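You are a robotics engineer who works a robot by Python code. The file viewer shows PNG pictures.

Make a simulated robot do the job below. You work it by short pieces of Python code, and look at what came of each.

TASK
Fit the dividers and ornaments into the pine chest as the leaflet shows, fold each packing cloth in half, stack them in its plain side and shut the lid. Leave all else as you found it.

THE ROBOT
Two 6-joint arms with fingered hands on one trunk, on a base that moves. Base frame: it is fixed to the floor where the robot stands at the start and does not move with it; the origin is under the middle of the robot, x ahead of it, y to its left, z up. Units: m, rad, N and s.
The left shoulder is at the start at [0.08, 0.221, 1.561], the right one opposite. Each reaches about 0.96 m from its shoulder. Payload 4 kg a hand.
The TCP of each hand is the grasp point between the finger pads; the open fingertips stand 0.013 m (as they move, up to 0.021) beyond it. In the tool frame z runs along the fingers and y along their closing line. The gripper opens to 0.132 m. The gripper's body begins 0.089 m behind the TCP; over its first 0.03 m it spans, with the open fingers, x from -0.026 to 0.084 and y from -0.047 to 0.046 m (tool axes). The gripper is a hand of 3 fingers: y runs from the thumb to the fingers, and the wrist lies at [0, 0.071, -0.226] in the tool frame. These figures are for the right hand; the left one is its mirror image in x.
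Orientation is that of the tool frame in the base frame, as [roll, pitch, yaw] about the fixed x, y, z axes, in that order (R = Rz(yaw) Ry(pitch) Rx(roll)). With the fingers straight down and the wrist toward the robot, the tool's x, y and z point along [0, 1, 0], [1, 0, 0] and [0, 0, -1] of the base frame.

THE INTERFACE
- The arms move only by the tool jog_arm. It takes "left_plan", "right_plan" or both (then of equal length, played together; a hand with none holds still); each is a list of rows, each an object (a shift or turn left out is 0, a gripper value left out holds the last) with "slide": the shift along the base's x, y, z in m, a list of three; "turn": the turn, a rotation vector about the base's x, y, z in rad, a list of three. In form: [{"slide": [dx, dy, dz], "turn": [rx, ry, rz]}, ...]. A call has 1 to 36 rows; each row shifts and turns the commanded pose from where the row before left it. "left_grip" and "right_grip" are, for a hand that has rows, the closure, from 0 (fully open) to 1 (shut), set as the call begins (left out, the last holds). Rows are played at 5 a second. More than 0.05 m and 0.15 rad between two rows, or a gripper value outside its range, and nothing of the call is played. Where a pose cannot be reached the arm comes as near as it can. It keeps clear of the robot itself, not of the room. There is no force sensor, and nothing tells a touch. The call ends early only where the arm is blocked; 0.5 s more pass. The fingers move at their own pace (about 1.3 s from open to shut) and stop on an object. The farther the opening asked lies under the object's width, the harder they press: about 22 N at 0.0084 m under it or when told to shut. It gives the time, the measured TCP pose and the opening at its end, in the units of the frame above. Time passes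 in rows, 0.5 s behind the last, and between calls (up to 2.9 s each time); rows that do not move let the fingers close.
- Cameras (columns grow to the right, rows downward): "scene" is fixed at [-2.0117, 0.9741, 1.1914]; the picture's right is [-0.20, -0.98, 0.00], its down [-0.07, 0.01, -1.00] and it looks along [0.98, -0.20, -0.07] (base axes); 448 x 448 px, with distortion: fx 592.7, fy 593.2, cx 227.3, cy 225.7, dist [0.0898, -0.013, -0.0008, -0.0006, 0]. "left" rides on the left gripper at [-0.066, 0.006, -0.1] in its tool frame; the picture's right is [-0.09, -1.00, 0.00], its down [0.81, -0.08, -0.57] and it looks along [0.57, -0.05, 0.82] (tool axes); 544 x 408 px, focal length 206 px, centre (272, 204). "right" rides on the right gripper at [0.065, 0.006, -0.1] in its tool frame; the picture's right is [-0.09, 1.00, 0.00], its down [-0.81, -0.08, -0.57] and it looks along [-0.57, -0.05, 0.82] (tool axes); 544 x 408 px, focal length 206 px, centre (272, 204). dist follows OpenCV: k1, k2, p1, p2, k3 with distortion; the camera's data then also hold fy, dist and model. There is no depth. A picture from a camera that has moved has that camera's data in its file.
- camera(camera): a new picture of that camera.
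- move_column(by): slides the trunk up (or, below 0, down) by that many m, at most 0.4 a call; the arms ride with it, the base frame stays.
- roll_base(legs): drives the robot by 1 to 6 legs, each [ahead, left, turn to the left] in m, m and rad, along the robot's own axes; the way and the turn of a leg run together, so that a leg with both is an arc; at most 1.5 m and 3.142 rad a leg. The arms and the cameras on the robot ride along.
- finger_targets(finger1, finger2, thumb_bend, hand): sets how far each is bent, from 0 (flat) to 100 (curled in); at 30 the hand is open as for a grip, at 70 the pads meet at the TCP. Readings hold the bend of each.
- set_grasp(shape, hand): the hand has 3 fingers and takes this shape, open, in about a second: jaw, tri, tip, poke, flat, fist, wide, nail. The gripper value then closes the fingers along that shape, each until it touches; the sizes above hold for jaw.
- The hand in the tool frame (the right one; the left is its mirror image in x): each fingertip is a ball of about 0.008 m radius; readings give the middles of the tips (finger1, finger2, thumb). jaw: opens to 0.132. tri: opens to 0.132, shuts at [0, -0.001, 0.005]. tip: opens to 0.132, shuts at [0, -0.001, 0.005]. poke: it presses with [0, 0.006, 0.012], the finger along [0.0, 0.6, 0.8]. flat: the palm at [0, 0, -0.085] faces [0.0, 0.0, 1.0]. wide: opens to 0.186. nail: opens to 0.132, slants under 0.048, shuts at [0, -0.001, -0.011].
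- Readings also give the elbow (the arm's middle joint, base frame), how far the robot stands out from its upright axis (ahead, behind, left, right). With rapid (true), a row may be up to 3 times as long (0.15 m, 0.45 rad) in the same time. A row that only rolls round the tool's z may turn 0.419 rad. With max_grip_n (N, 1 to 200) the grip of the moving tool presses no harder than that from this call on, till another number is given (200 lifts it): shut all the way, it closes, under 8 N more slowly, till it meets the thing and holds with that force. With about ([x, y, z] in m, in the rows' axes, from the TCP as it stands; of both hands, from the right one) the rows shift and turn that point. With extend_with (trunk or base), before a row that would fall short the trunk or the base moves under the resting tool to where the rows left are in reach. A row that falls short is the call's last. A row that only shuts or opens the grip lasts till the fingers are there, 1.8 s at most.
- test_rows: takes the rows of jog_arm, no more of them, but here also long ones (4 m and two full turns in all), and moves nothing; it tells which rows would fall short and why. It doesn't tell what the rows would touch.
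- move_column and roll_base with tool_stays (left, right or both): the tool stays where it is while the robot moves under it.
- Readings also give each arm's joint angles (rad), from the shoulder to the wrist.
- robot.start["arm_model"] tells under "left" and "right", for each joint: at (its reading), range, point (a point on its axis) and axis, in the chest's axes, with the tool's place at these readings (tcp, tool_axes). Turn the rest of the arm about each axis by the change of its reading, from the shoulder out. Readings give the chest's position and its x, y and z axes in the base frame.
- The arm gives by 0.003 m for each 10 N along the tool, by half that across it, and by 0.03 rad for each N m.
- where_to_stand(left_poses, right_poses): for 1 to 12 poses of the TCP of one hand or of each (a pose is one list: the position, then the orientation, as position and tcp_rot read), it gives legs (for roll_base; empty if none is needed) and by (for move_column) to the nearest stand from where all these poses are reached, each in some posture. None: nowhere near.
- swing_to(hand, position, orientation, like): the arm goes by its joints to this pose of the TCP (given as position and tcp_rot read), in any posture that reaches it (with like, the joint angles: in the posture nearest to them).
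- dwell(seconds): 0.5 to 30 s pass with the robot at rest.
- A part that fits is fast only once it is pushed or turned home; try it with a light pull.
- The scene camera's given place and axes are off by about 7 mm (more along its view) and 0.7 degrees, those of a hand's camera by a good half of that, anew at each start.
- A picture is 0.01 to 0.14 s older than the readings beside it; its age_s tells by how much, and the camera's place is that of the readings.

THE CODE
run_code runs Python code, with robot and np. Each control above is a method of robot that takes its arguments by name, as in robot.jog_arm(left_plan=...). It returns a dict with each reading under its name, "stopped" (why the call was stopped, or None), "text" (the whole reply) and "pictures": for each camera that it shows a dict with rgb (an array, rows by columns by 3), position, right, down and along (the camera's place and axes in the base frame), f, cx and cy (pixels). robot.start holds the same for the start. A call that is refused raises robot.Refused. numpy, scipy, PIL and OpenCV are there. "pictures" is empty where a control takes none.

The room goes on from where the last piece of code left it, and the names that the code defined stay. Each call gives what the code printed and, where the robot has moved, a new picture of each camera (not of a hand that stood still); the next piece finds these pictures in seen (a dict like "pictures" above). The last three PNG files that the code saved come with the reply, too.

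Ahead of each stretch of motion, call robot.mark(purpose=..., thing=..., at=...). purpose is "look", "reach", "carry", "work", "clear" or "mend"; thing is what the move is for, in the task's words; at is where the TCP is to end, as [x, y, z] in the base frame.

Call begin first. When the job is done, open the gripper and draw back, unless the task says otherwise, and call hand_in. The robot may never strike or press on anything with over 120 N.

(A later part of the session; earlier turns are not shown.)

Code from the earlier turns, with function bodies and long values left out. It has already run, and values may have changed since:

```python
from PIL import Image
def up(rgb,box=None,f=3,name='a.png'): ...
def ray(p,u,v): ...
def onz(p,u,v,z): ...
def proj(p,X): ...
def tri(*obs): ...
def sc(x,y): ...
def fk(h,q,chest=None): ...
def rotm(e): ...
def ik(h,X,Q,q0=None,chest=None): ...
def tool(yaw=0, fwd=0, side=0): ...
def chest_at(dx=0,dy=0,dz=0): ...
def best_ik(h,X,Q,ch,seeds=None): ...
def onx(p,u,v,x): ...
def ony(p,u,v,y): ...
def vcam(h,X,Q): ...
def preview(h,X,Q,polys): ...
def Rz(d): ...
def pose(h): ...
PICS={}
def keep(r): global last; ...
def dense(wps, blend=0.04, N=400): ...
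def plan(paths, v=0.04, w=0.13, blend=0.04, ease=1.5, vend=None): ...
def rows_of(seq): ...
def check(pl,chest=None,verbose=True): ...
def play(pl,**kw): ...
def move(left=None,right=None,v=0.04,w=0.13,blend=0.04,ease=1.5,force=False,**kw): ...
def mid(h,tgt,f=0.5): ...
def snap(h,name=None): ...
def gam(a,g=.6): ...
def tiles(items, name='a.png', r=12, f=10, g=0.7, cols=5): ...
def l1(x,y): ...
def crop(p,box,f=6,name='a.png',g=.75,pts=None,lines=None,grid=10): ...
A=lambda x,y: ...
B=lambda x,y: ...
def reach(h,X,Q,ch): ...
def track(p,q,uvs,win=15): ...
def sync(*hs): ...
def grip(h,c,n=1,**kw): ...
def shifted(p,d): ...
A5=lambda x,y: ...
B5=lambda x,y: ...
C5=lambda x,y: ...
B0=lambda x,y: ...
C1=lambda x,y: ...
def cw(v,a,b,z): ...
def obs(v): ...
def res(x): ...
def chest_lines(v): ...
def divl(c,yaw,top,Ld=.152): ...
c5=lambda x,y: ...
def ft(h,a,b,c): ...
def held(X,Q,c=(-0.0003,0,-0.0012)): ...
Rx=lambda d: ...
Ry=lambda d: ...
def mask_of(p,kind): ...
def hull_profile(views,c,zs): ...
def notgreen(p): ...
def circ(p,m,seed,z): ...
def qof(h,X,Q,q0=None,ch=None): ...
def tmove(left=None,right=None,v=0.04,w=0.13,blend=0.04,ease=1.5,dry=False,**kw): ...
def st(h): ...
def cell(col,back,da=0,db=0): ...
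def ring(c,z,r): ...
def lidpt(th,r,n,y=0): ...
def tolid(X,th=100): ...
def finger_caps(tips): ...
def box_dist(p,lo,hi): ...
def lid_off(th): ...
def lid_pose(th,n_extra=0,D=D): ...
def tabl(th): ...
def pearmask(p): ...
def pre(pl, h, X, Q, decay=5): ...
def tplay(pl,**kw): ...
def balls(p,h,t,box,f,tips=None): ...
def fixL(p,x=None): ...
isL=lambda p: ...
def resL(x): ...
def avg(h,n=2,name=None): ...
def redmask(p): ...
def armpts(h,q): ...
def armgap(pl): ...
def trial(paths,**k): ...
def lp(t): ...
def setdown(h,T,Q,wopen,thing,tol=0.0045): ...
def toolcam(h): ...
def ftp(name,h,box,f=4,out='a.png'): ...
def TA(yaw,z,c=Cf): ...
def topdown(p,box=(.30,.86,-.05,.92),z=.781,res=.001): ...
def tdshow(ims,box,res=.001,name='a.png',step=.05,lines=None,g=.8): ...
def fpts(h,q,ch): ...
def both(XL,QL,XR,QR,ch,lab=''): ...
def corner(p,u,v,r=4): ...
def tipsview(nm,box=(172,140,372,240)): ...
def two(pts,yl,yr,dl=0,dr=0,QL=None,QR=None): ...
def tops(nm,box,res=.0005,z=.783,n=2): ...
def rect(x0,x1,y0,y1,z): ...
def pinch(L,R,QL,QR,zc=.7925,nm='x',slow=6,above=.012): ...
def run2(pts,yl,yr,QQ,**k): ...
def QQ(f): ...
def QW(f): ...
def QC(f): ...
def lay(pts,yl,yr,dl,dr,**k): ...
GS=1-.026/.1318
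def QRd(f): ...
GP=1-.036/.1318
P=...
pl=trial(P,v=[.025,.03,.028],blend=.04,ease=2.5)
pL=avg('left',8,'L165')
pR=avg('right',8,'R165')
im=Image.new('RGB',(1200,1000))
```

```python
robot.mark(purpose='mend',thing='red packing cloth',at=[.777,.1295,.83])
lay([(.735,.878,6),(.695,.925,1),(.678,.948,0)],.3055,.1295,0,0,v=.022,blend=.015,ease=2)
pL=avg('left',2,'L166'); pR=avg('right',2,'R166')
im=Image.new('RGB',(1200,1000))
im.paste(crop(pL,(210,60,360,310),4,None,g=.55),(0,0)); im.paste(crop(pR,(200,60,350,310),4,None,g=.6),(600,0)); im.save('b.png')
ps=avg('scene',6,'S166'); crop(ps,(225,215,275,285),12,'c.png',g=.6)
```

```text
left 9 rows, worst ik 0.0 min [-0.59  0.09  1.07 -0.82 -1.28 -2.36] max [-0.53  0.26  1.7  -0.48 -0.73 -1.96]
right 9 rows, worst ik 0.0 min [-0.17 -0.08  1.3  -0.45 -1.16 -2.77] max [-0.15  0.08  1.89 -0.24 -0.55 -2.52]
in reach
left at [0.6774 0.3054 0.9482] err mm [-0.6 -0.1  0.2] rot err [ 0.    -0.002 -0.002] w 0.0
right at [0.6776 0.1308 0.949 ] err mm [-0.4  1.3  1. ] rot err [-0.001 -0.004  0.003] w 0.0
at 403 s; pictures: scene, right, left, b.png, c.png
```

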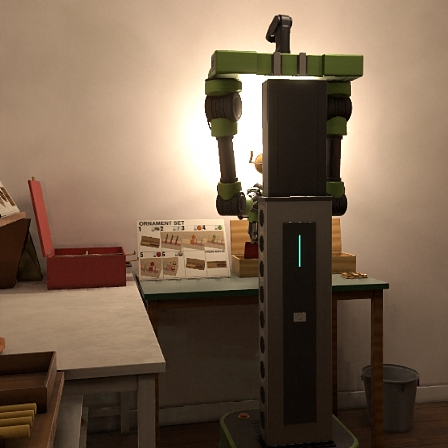

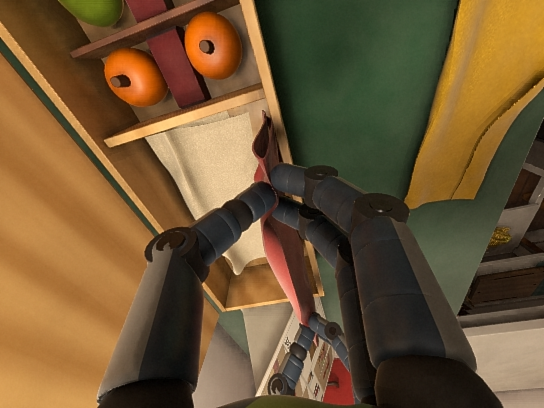

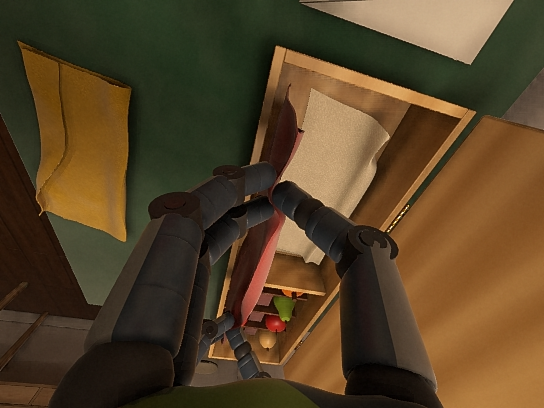

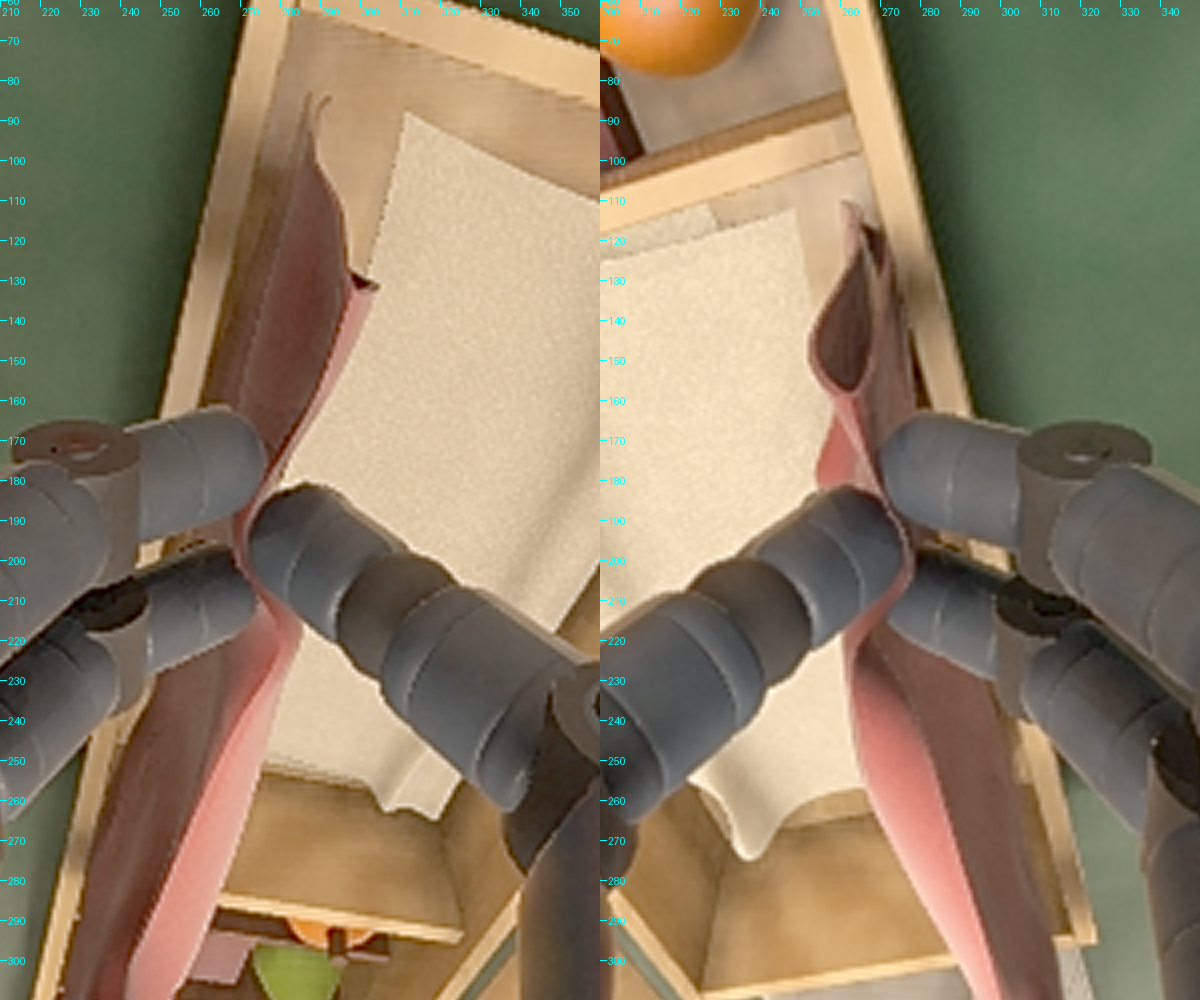

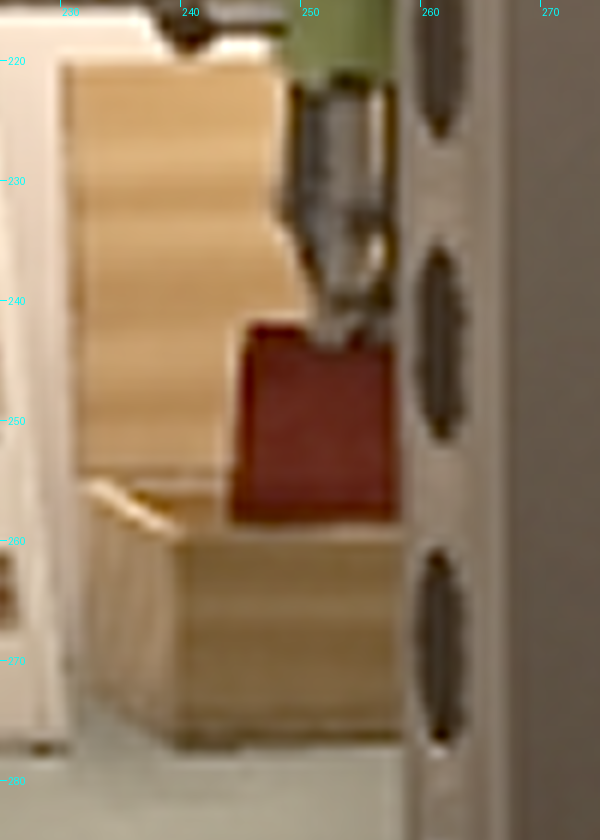

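```python
robot.mark(purpose='carry',thing='red packing cloth',at=[.779,.1295,.831])
lay([(.681,.932,0),(.705,.915,2),(.742,.882,7),(.779,.831,13)],.3055,.1295,0,0,v=[.01,.012,.016,.016],blend=.008)
tops('167',(.64,.86,.05,.41),res=.0004,z=.797)
```

```text
left 13 rows, worst ik 0.0 min [-0.59  0.09  1.06 -0.85 -1.28 -2.36] max [-0.53  0.27  1.7  -0.48 -0.72 -1.94]
right 13 rows, worst ik 0.0 min [-0.17 -0.08  1.29 -0.47 -1.16 -2.77] max [-0.15  0.09  1.89 -0.24 -0.53 -2.5 ]
in reach
left at [0.7788 0.3056 0.8308] err mm [-0.2  0.1 -0.2] rot err [ 0.    -0.002  0.001] w 0.0
right at [0.7787 0.131  0.8313] err mm [-0.3  1.5  0.3] rot err [0.    0.002 0.003] w 0.0
at 407 s; pictures: scene, right, left, a.png
```

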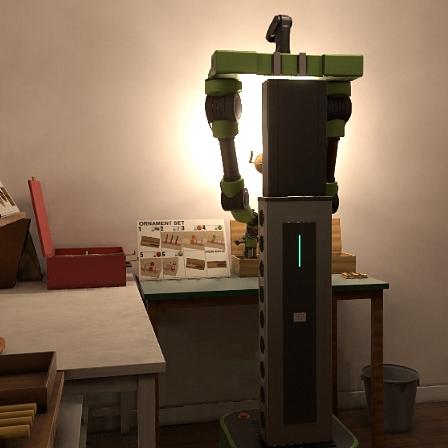

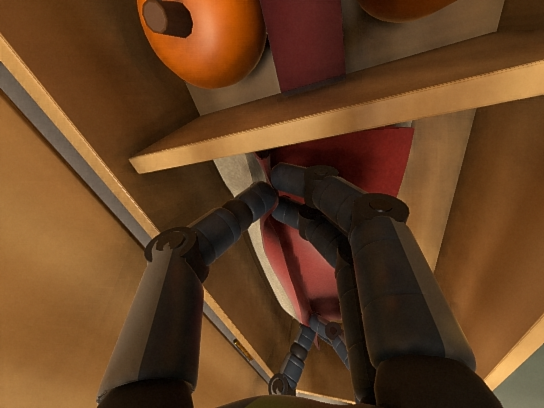

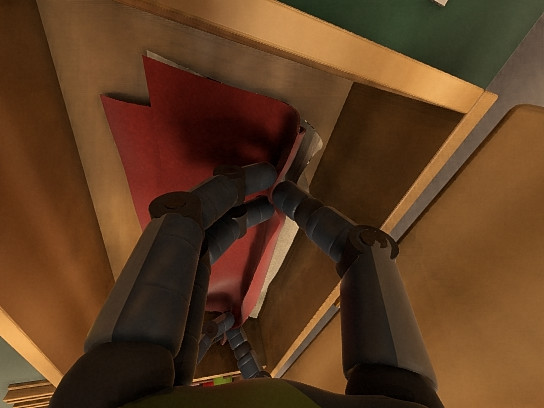

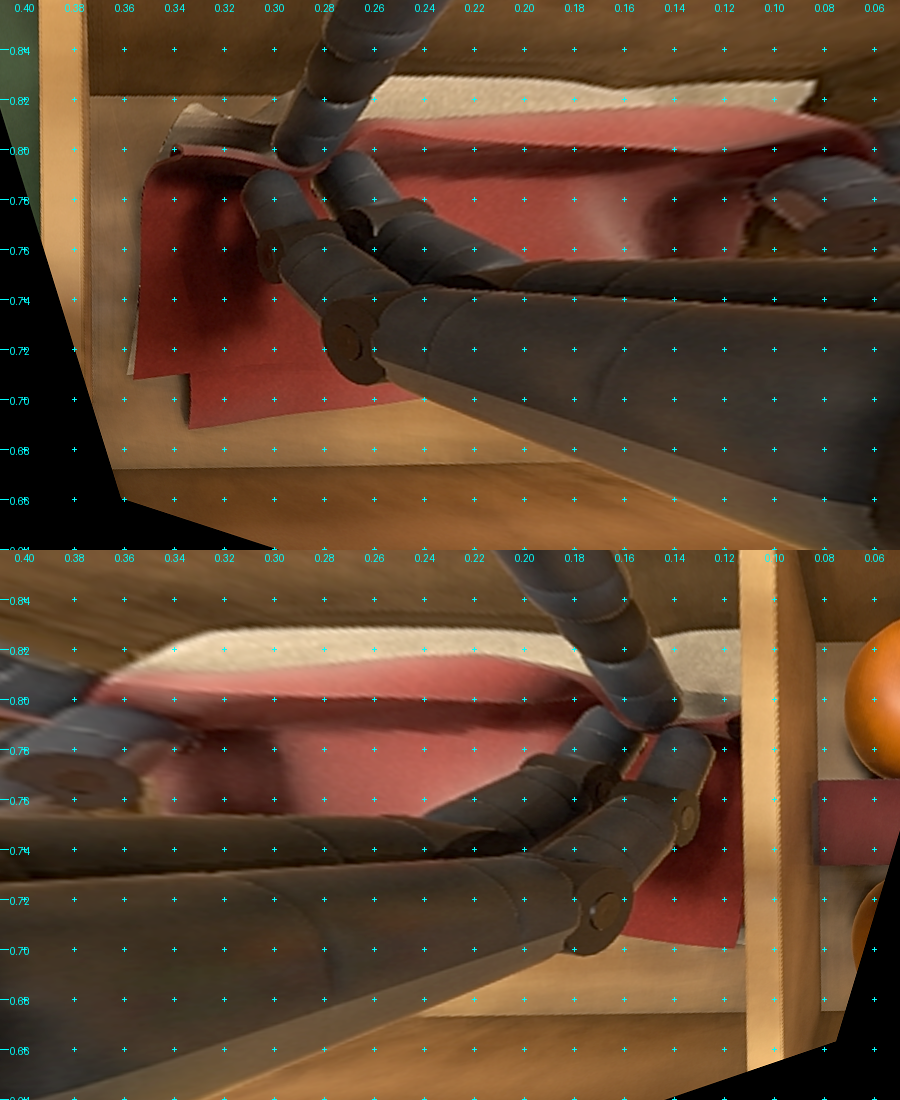

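```python
robot.mark(purpose='clear',thing='red packing cloth',at=[.755,.13,.89])
lay([(.779,.833,13),(.775,.848,11),(.755,.895,4)],.3055,.1295,0,0,v=[.001,.008,.02],blend=.004,ease=1,left_grip=GS,right_grip=GS)
tops('168',(.64,.86,.05,.41),res=.0004,z=.80)
```

```text
left 9 rows, worst ik 0.0 min [-0.53  0.23  1.06 -0.85 -1.01 -2.29] max [-0.52  0.27  1.34 -0.54 -0.72 -1.94]
right 9 rows, worst ik 0.0 min [-0.15  0.07  1.29 -0.47 -0.9  -2.73] max [-0.15  0.09  1.55 -0.27 -0.53 -2.5 ]
in reach
left at [0.7549 0.306  0.8947] err mm [-0.1  0.5 -0.3] rot err [ 0.002 -0.     0.003] w 0.0268
right at [0.7548 0.1312 0.8953] err mm [-0.2  1.7  0.3] rot err [0.004 0.001 0.001] w 0.0267
at 411 s; pictures: scene, right, left, a.png
```

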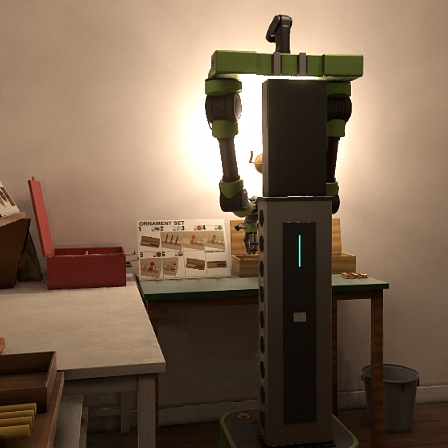

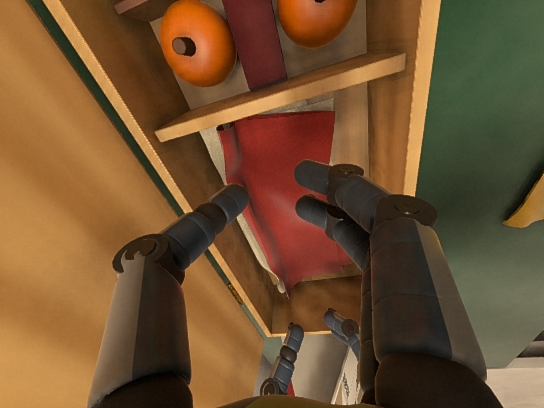

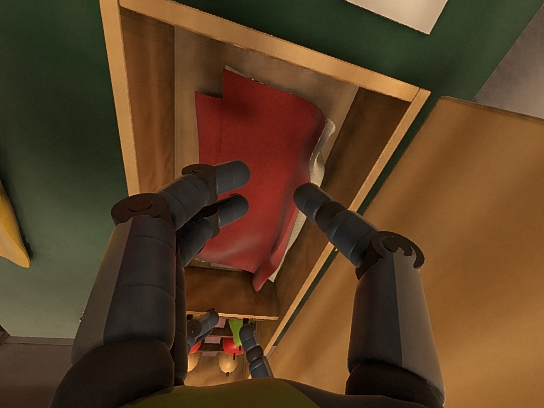

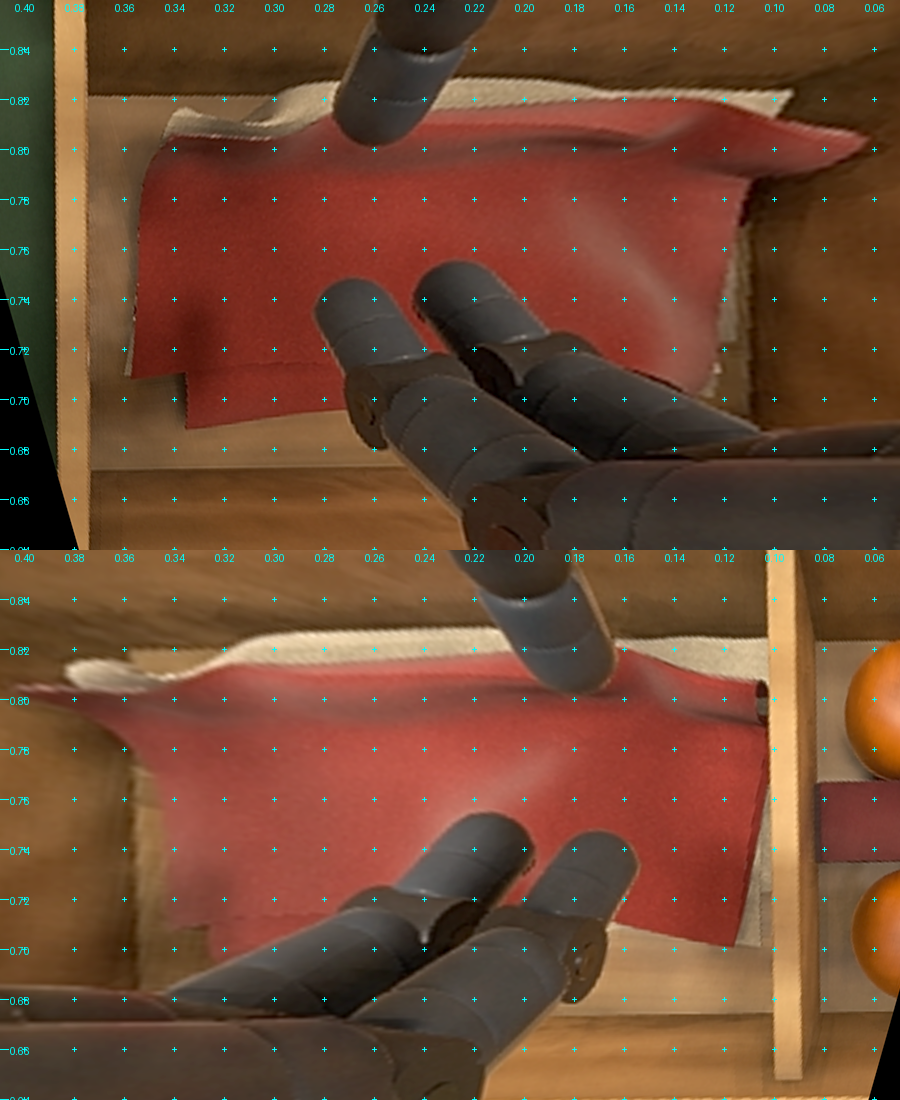

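```python
robot.mark(purpose='reach',thing='yellow packing cloth',at=[.478,.088,.793])
def QY(f): return tool(-178,f),tool(167,f)
P=dict(left=[([.725,.30,.912],QC(2)[0]),([.57,.275,.905],QY(-1)[0]),([.497,.262,.84],QY(-3)[0])],
       right=[([.725,.124,.912],QC(2)[1]),([.555,.099,.905],QY(-1)[1]),([.479,.087,.84],QY(-3)[1])])
pl=trial(P,v=[.025,.045,.03],blend=.025); print(armgap(pl)); print(np.array([x for x,q in pl['right']]).round(3))
play(pl,left_grip=GP,right_grip=GP)
tops('169',(.33,.57,.0,.36),res=.0004,z=.787)
```

```text
left 11 rows, worst ik 0.0 min [-0.99 -0.16  1.34 -0.58 -1.23 -2.31] max [-0.52  0.23  1.77 -0.51 -1.01 -1.99]
right 11 rows, worst ik 0.0 min [-0.15 -0.57  1.55 -0.31 -1.03 -2.76] max [-0.13  0.08  2.04 -0.25 -0.8  -2.63]
in reach
0.151
[[0.755 0.13  0.895]
 [0.749 0.128 0.899]
 [0.73  0.125 0.908]
 [0.697 0.12  0.911]
 [0.657 0.114 0.909]
 [0.617 0.108 0.908]
 [0.578 0.102 0.906]
 [0.545 0.097 0.896]
 [0.525 0.094 0.879]
 [0.504 0.091 0.862]
 [0.486 0.088 0.846]
 [0.479 0.087 0.84 ]]
left at [0.4963 0.2622 0.8402] err mm [-0.7  0.2  0.2] rot err [ 0.005 -0.007  0.003] w 0.0364
right at [0.4781 0.0887 0.8403] err mm [-0.9  1.7  0.3] rot err [-0.001 -0.002  0.   ] w 0.0358
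at 413 s; pictures: scene, right, left, a.png
```

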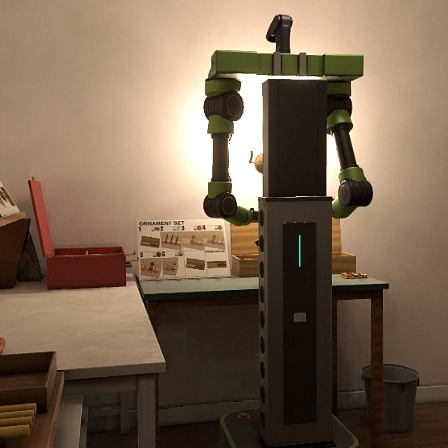

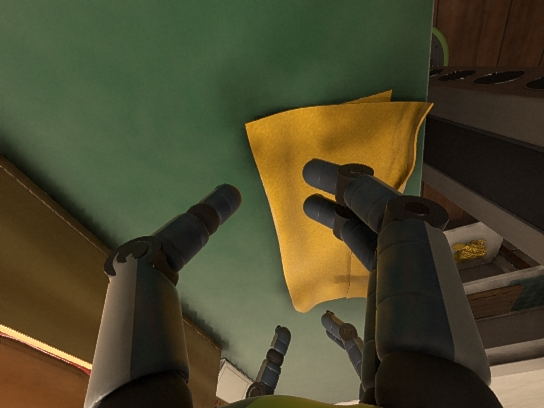

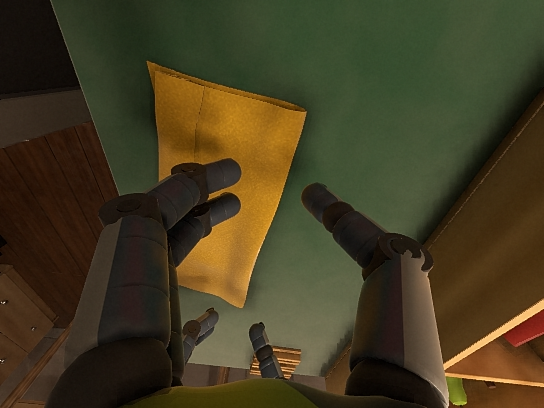

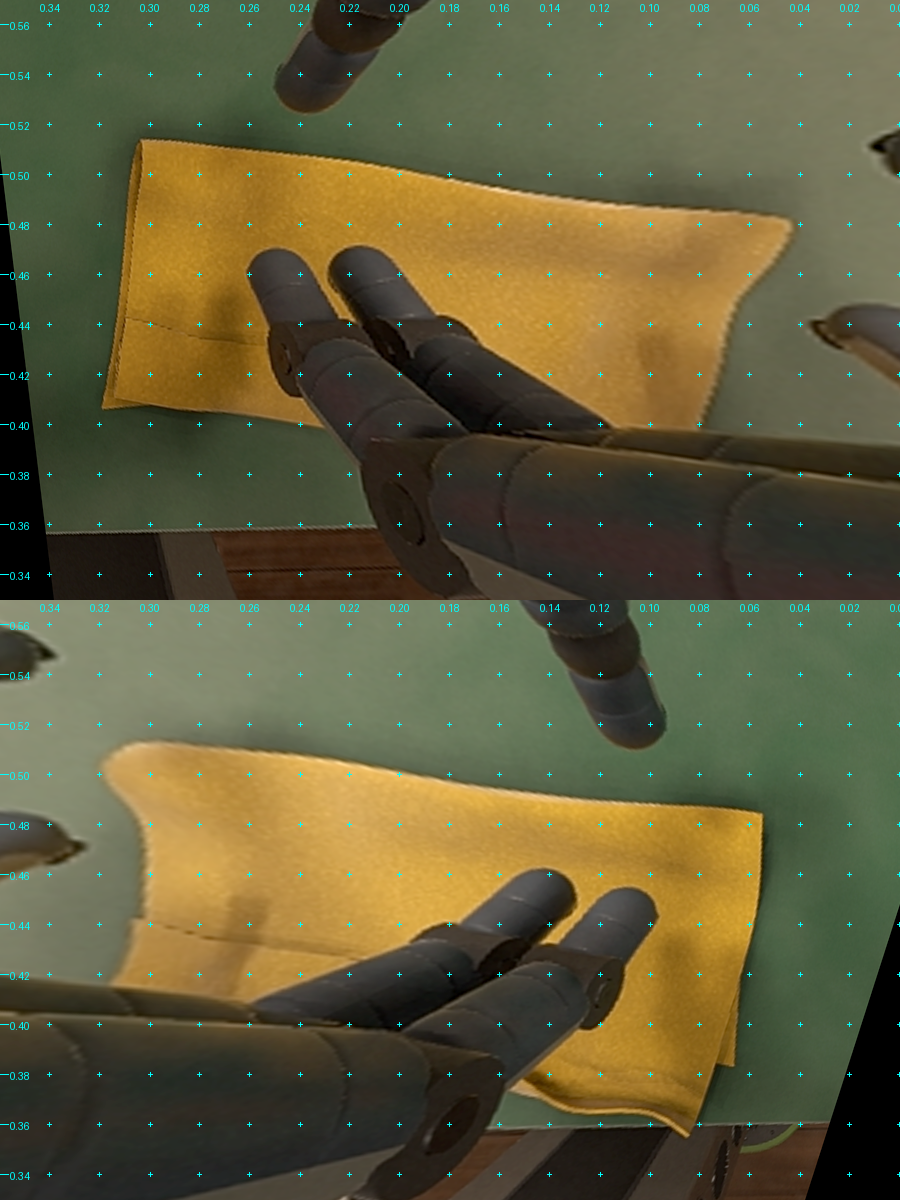

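```python
Qa,Qb=QY(8)
P=dict(left=[([.492,.264,.812],Qa),([.492,.264,.8008],Qa)],right=[([.468,.089,.812],Qb),([.468,.089,.8008],Qb)])
play(trial(P,v=[.016,.005],w=.12,blend=0,ease=1),left_grip=1-.048/.1318,right_grip=1-.048/.1318)
Qc,Qd=QY(-3)
P=dict(left=[([.509,.262,.8008],Qa),([.511,.262,.7935],Qc)],right=[([.488,.087,.8008],Qb),([.490,.087,.7935],Qd)])
play(trial(P,v=[.008,.003],w=.07,blend=0,ease=1))
tops('170',(.33,.57,.0,.36),res=.0004,z=.787,n=1); Image.open('a.png').save('b.png')
keep(robot.jog_arm(left_plan=[{}]*7,right_plan=[{}]*7,left_grip=1.0,right_grip=1.0,max_grip_n=7)); st('left'); st('right')
keep(robot.jog_arm(left_plan=[{}],right_plan=[{}],left_grip=1.0,right_grip=1.0,max_grip_n=15)); st('left'); st('right')
tipsview('171',(147,120,397,245))
```

```text
left 6 rows, worst ik 0.0 min [-1.12 -0.2   1.52 -0.86 -1.19 -1.99] max [-0.98 -0.16  1.66 -0.58 -1.1  -1.67]
right 6 rows, worst ik 0.0 min [-0.22 -0.65  1.81 -0.69 -0.8  -2.64] max [-0.13 -0.56  1.95 -0.31 -0.49 -2.18]
in reach
left at [0.4921 0.2645 0.8009] err mm [0.1 0.5 0.1] rot err [-0.004  0.002  0.002] w 0.0479
right at [0.4679 0.091  0.8013] err mm [-0.1  2.   0.5] rot err [-0.004  0.005 -0.002] w 0.0479
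left 7 rows, worst ik 0.0 min [-1.12 -0.19  1.47 -0.86 -1.1  -1.94] max [-0.95 -0.11  1.52 -0.61 -1.06 -1.67]
right 7 rows, worst ik 0.0 min [-0.22 -0.64  1.77 -0.69 -0.69 -2.59] max [-0.12 -0.49  1.81 -0.34 -0.48 -2.18]
in reach
left at [0.5116 0.2626 0.7959] err mm [0.6 0.6 2.4] rot err [ 0.    -0.005  0.005] w 0.0479
right at [0.4911 0.0892 0.796 ] err mm [1.1 2.2 2.5] rot err [ 0.002 -0.004 -0.004] w 0.0488
left width 0.0 [[-0.0121, 0.0055, 0.006], [0.0116, 0.0088, 0.006], [0.0001, -0.0074, 0.0045]] [71.0, 69.0, 70.0] [0.5107, 0.2617, 0.796] t 420.9
right width 0.0 [[0.0125, 0.0086, 0.0068], [-0.012, 0.008, 0.0049], [-0.0001, -0.0058, 0.0045]] [69.0, 70.0, 70.0] [0.4905, 0.0897, 0.7961] t 420.9
left width 0.0 [[-0.0123, 0.006, 0.005], [0.0122, 0.0089, 0.0053], [-0.0004, -0.0082, 0.0041]] [71.0, 70.0, 70.0] [0.5107, 0.2617, 0.7957] t 421.5
right width 0.0 [[0.0112, 0.0081, 0.0043], [-0.012, 0.008, 0.0049], [-0.0002, -0.0049, 0.0041]] [70.0, 70.0, 70.0] [0.4906, 0.0898, 0.7959] t 421.5
at 422 s; pictures: scene, right, left, b.png, a.png
```

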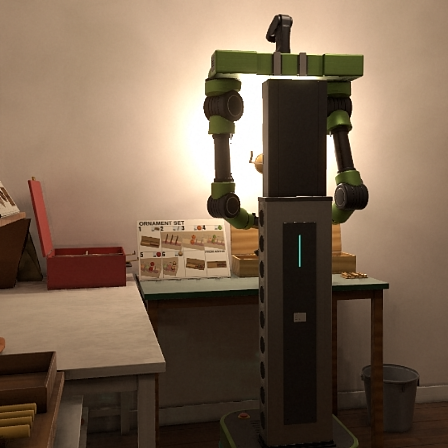

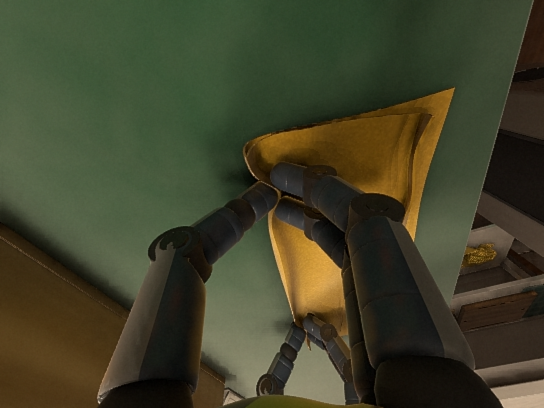

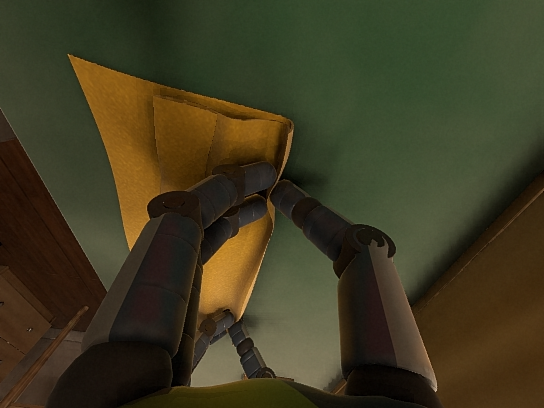

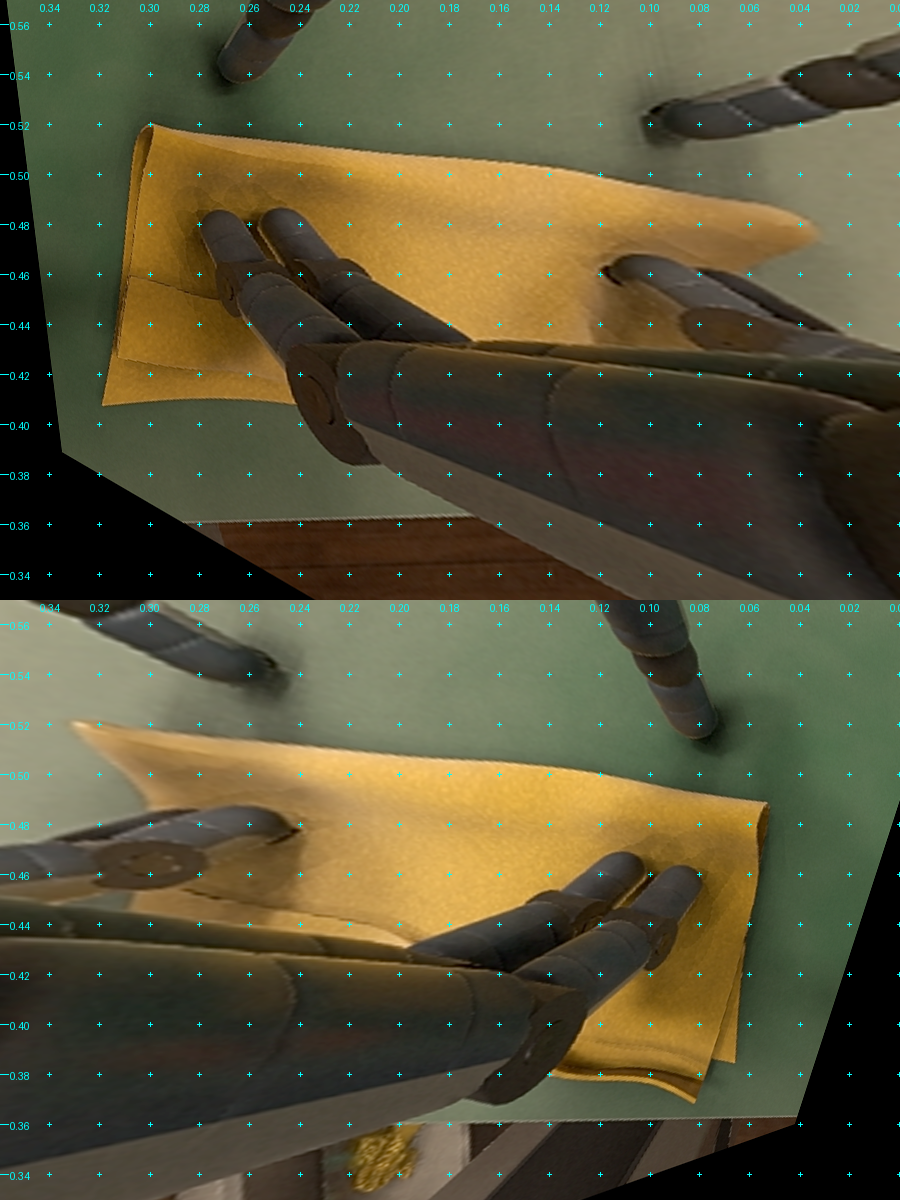

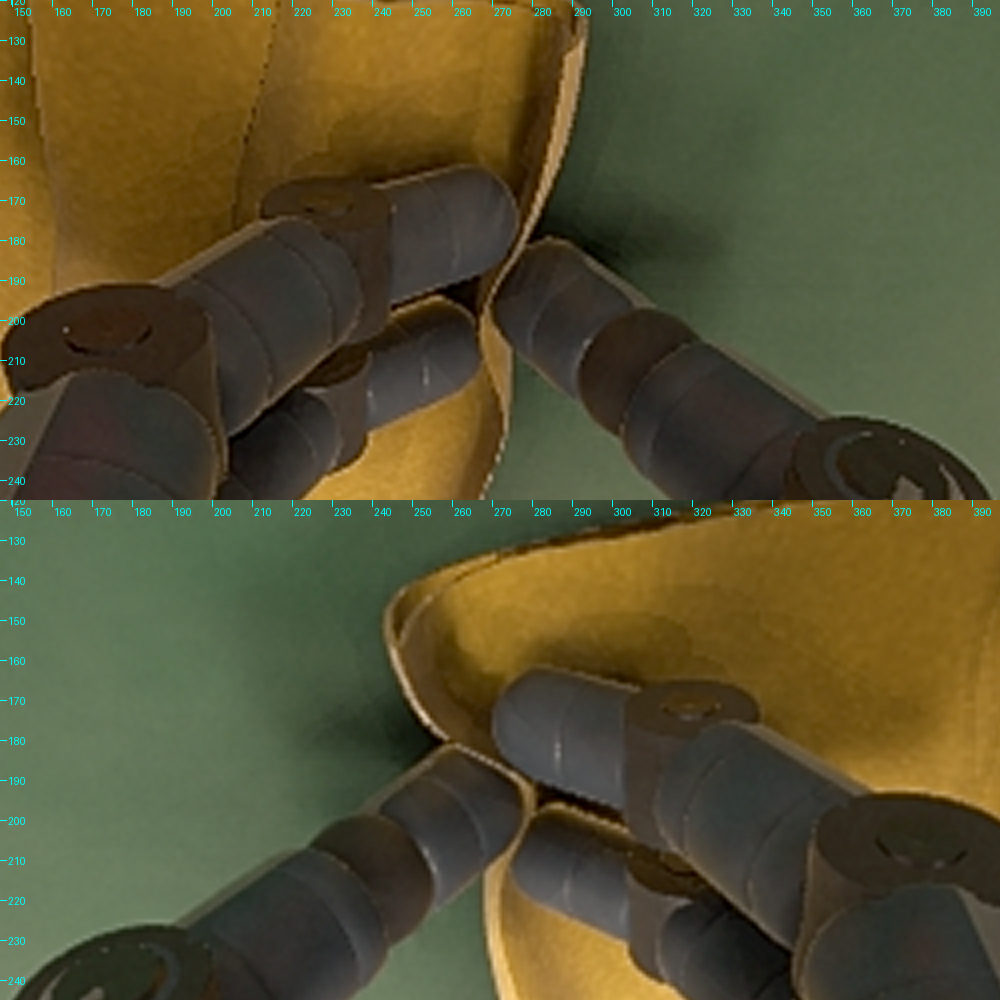

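```python
robot.mark(purpose='carry',thing='yellow packing cloth',at=[.77,.13,.84])
P=dict(left=[([.505,.262,.835],QY(0)[0]),([.50,.268,.92],QY(0)[0]),([.545,.285,1.0],QC(0)[0])],right=[([.487,.087,.835],QY(0)[1]),([.49,.093,.92],QY(0)[1]),([.545,.109,1.0],QC(0)[1])])
play(trial(P,v=[.012,.025,.028],blend=.03,ease=2)); st('left'); st('right')
pL=avg('left',2,'L172'); pR=avg('right',2,'R172')
im=Image.new('RGB',(1200,1200))
im.paste(crop(pL,(190,60,340,360),4,None,g=.55),(0,0)); im.paste(crop(pR,(210,60,360,360),4,None,g=.6),(600,0)); im.save('b.png')
```

```text
left 13 rows, worst ik 0.0 min [-0.99 -0.19  1.47 -0.64 -1.57 -2.22] max [-0.86 -0.1   2.07 -0.58 -1.06 -1.94]
right 13 rows, worst ik 0.0 min [-0.18 -0.59  1.77 -0.35 -1.25 -2.79] max [-0.12 -0.42  2.33 -0.24 -0.69 -2.6 ]
in reach
left at [0.5455 0.2853 0.9998] err mm [ 0.5  0.3 -0.2] rot err [ 0.005 -0.003  0.   ] w 0.0
right at [0.5463 0.1112 1.0005] err mm [1.3 2.2 0.5] rot err [ 0.001 -0.004  0.   ] w 0.0
left width 0.0 [[-0.0118, 0.005, 0.0048], [0.0128, 0.008, 0.005], [-0.0004, -0.0082, 0.0041]] [71.0, 70.0, 70.0] [0.5455, 0.2853, 0.9998] t 424.6
right width 0.0 [[0.0112, 0.0081, 0.0043], [-0.012, 0.008, 0.0049], [0.0002, -0.0036, 0.0041]] [70.0, 70.0, 70.0] [0.5463, 0.1112, 1.0005] t 424.6
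at 425 s; pictures: scene, right, left, b.png
```

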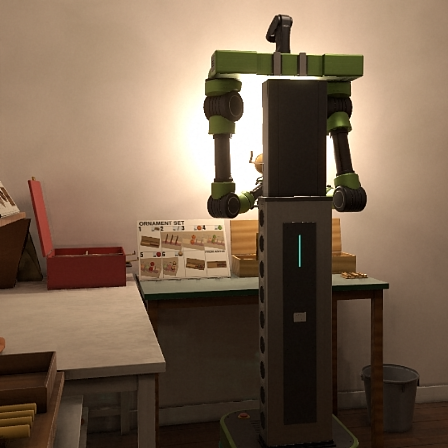

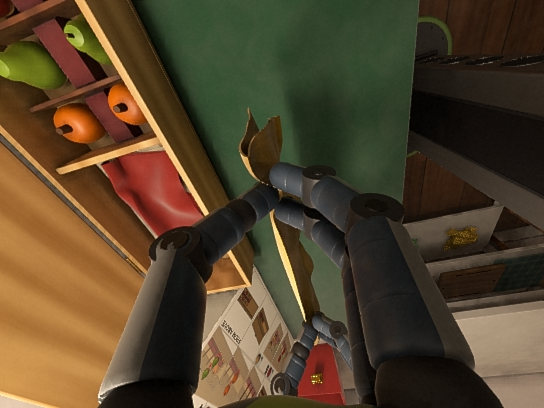

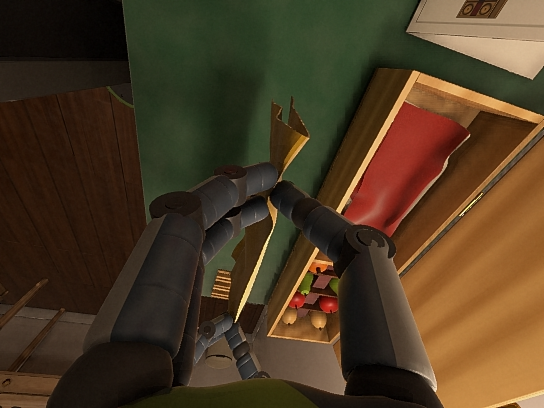

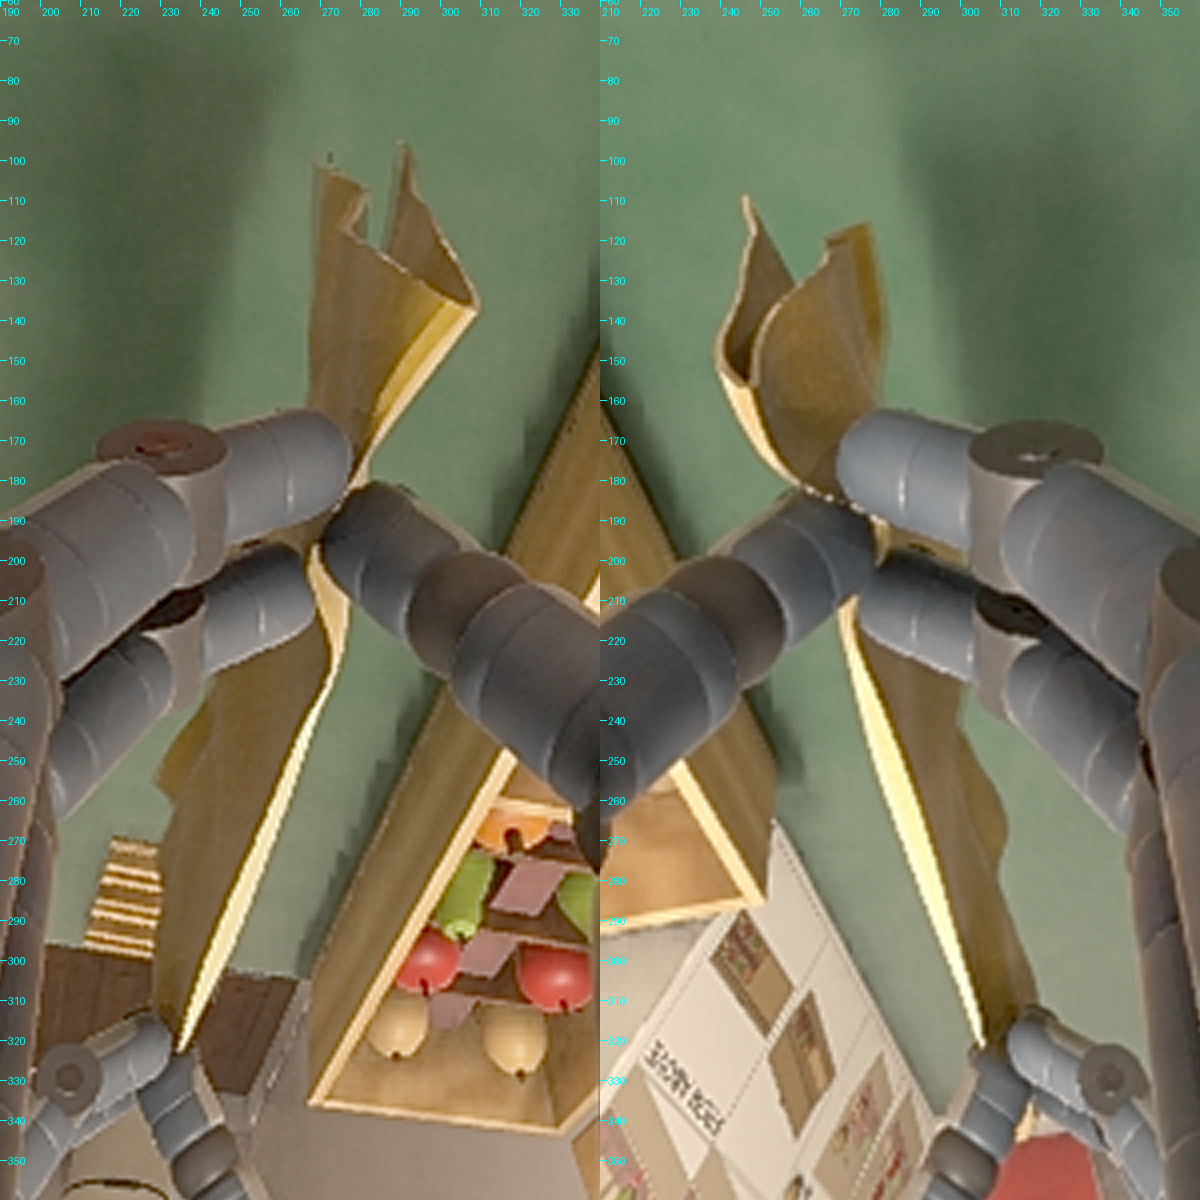

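```python
lay([(.62,1.008,0),(.688,1.005,0)],.306,.130,0,0,v=.028,blend=.03,ease=2.5); st('left'); st('right')
tops('173',(.62,.86,.03,.45),res=.0004,z=.878)
```

```text
left 8 rows, worst ik 0.0 min [-0.87 -0.1   1.8  -0.59 -1.57 -2.45] max [-0.57  0.14  2.07 -0.46 -1.41 -2.22]
right 8 rows, worst ik 0.0 min [-0.2  -0.42  1.99 -0.25 -1.33 -2.82] max [-0.17 -0.02  2.33 -0.23 -1.25 -2.78]
in reach
left at [0.6884 0.3066 1.0048] err mm [ 0.4  0.6 -0.2] rot err [ 0.005 -0.003  0.   ] w 0.0
right at [0.6885 0.1322 1.0053] err mm [0.5 2.2 0.3] rot err [0.002 0.001 0.   ] w 0.0
left width 0.0 [[-0.0118, 0.005, 0.0048], [0.0128, 0.008, 0.005], [-0.0004, -0.0082, 0.0041]] [71.0, 70.0, 70.0] [0.6884, 0.3066, 1.0048] t 430.3
right width 0.0 [[0.0112, 0.0081, 0.0043], [-0.012, 0.008, 0.0049], [0.0002, -0.0036, 0.0041]] [70.0, 70.0, 70.0] [0.6885, 0.1322, 1.0053] t 430.3
at 431 s; pictures: scene, right, left, a.png
```

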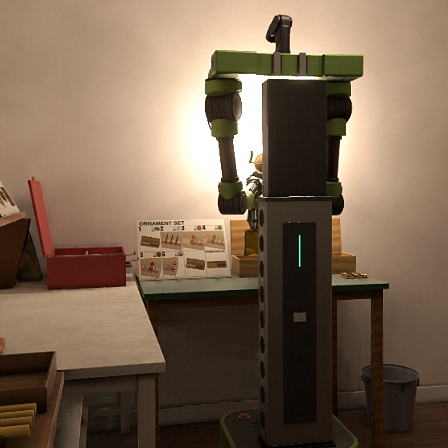

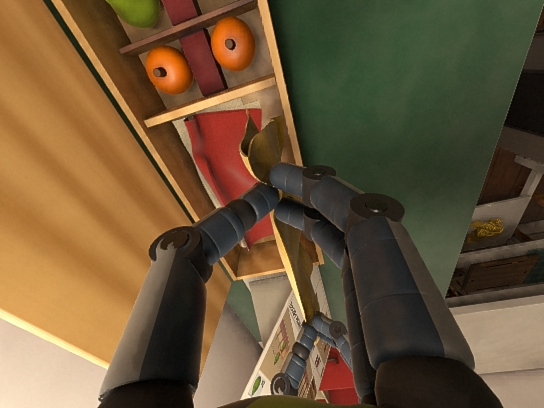

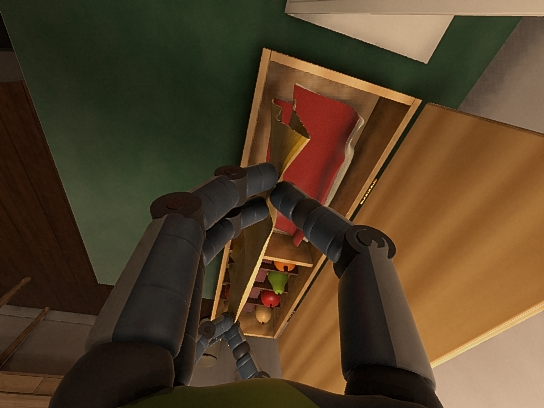

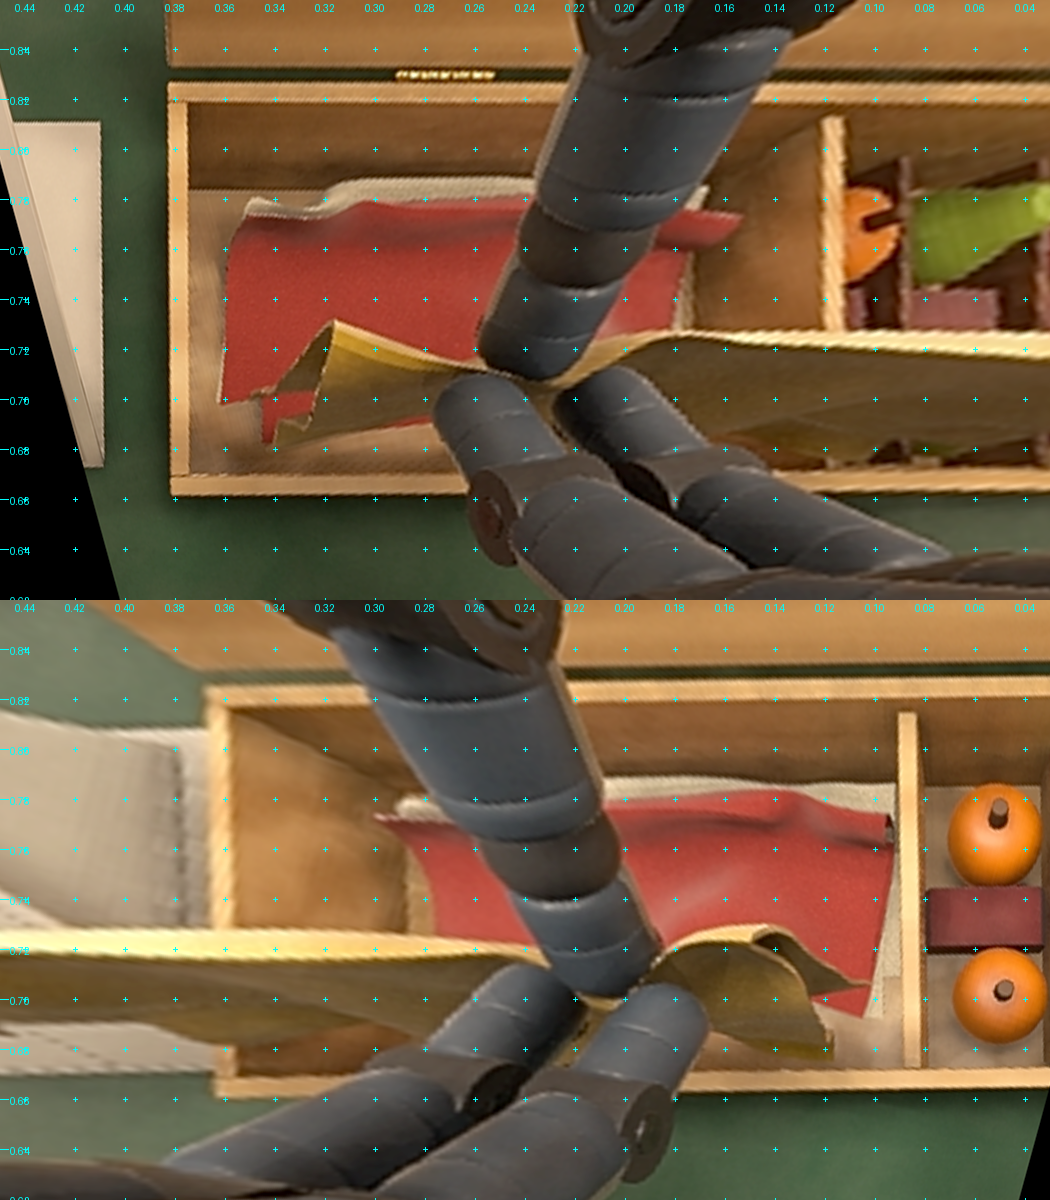

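```python
lay([(.687,.975,0),(.683,.934,0),(.711,.921,2),(.745,.887,7),(.773,.842,12)],.310,.134,0,0,v=[.02,.016,.011,.016,.016],blend=.006)
tops('174',(.64,.86,.05,.41),res=.0004,z=.802)
```

```text
left 15 rows, worst ik 0.0 min [-0.58  0.1   1.14 -0.78 -1.41 -2.45] max [-0.52  0.24  1.8  -0.46 -0.76 -2.02]
right 15 rows, worst ik 0.0 min [-0.18 -0.06  1.35 -0.44 -1.32 -2.82] max [-0.16  0.08  2.   -0.23 -0.59 -2.53]
in reach
left at [0.7737 0.3104 0.8417] err mm [ 0.7  0.4 -0.3] rot err [-0.003  0.    -0.003] w 0.0
right at [0.7738 0.136  0.8422] err mm [0.8 2.  0.2] rot err [0.003 0.    0.001] w 0.0
at 439 s; pictures: scene, right, left, a.png
```

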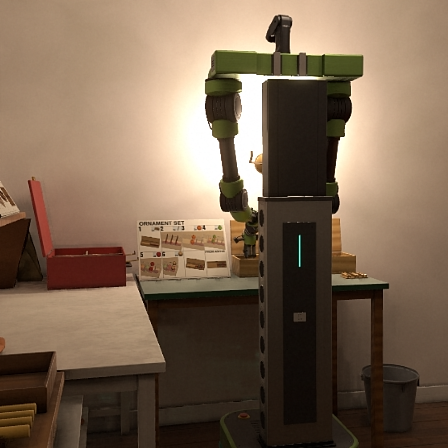

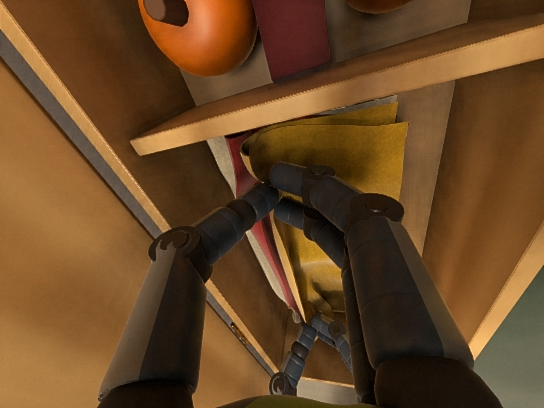

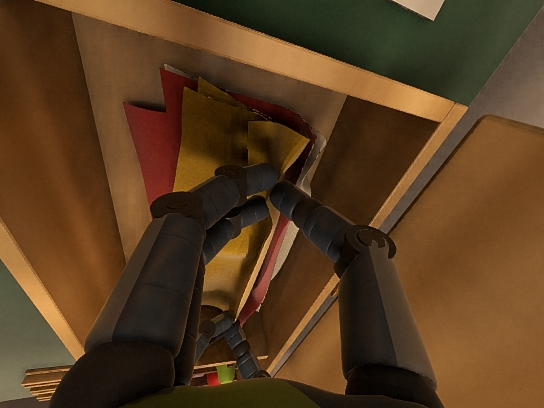

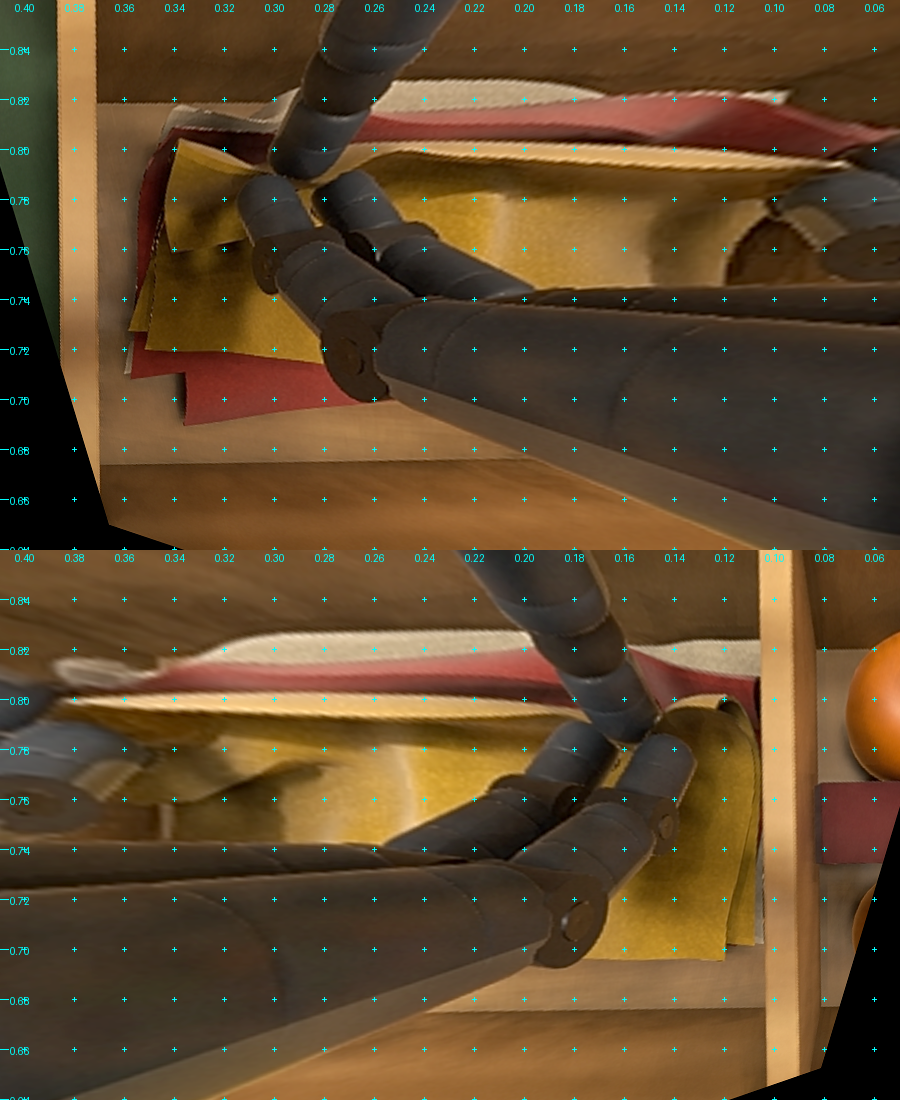

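```python
pL=avg('left',8,'L175'); pR=avg('right',8,'R175')
im=Image.new('RGB',(1200,1300))
im.paste(crop(pL,(160,60,330,200),7,None,g=.5),(0,0)); im.paste(crop(pR,(270,240,370,340),3.2,None,g=.6),(0,980)); im.paste(crop(pL,(180,220,280,320),3.2,None,g=.55),(400,980)); im.save('a.png')
im=Image.new('RGB',(1200,800))
im.paste(crop(PICS['L172'],(255,85,325,175),8.5,None,g=.55),(0,0)); im.paste(crop(PICS['L173'],(255,85,325,175),8.5,None,g=.55),(600,0)); im.save('b.png')
```

```text
at 443 s; pictures: a.png, b.png
```

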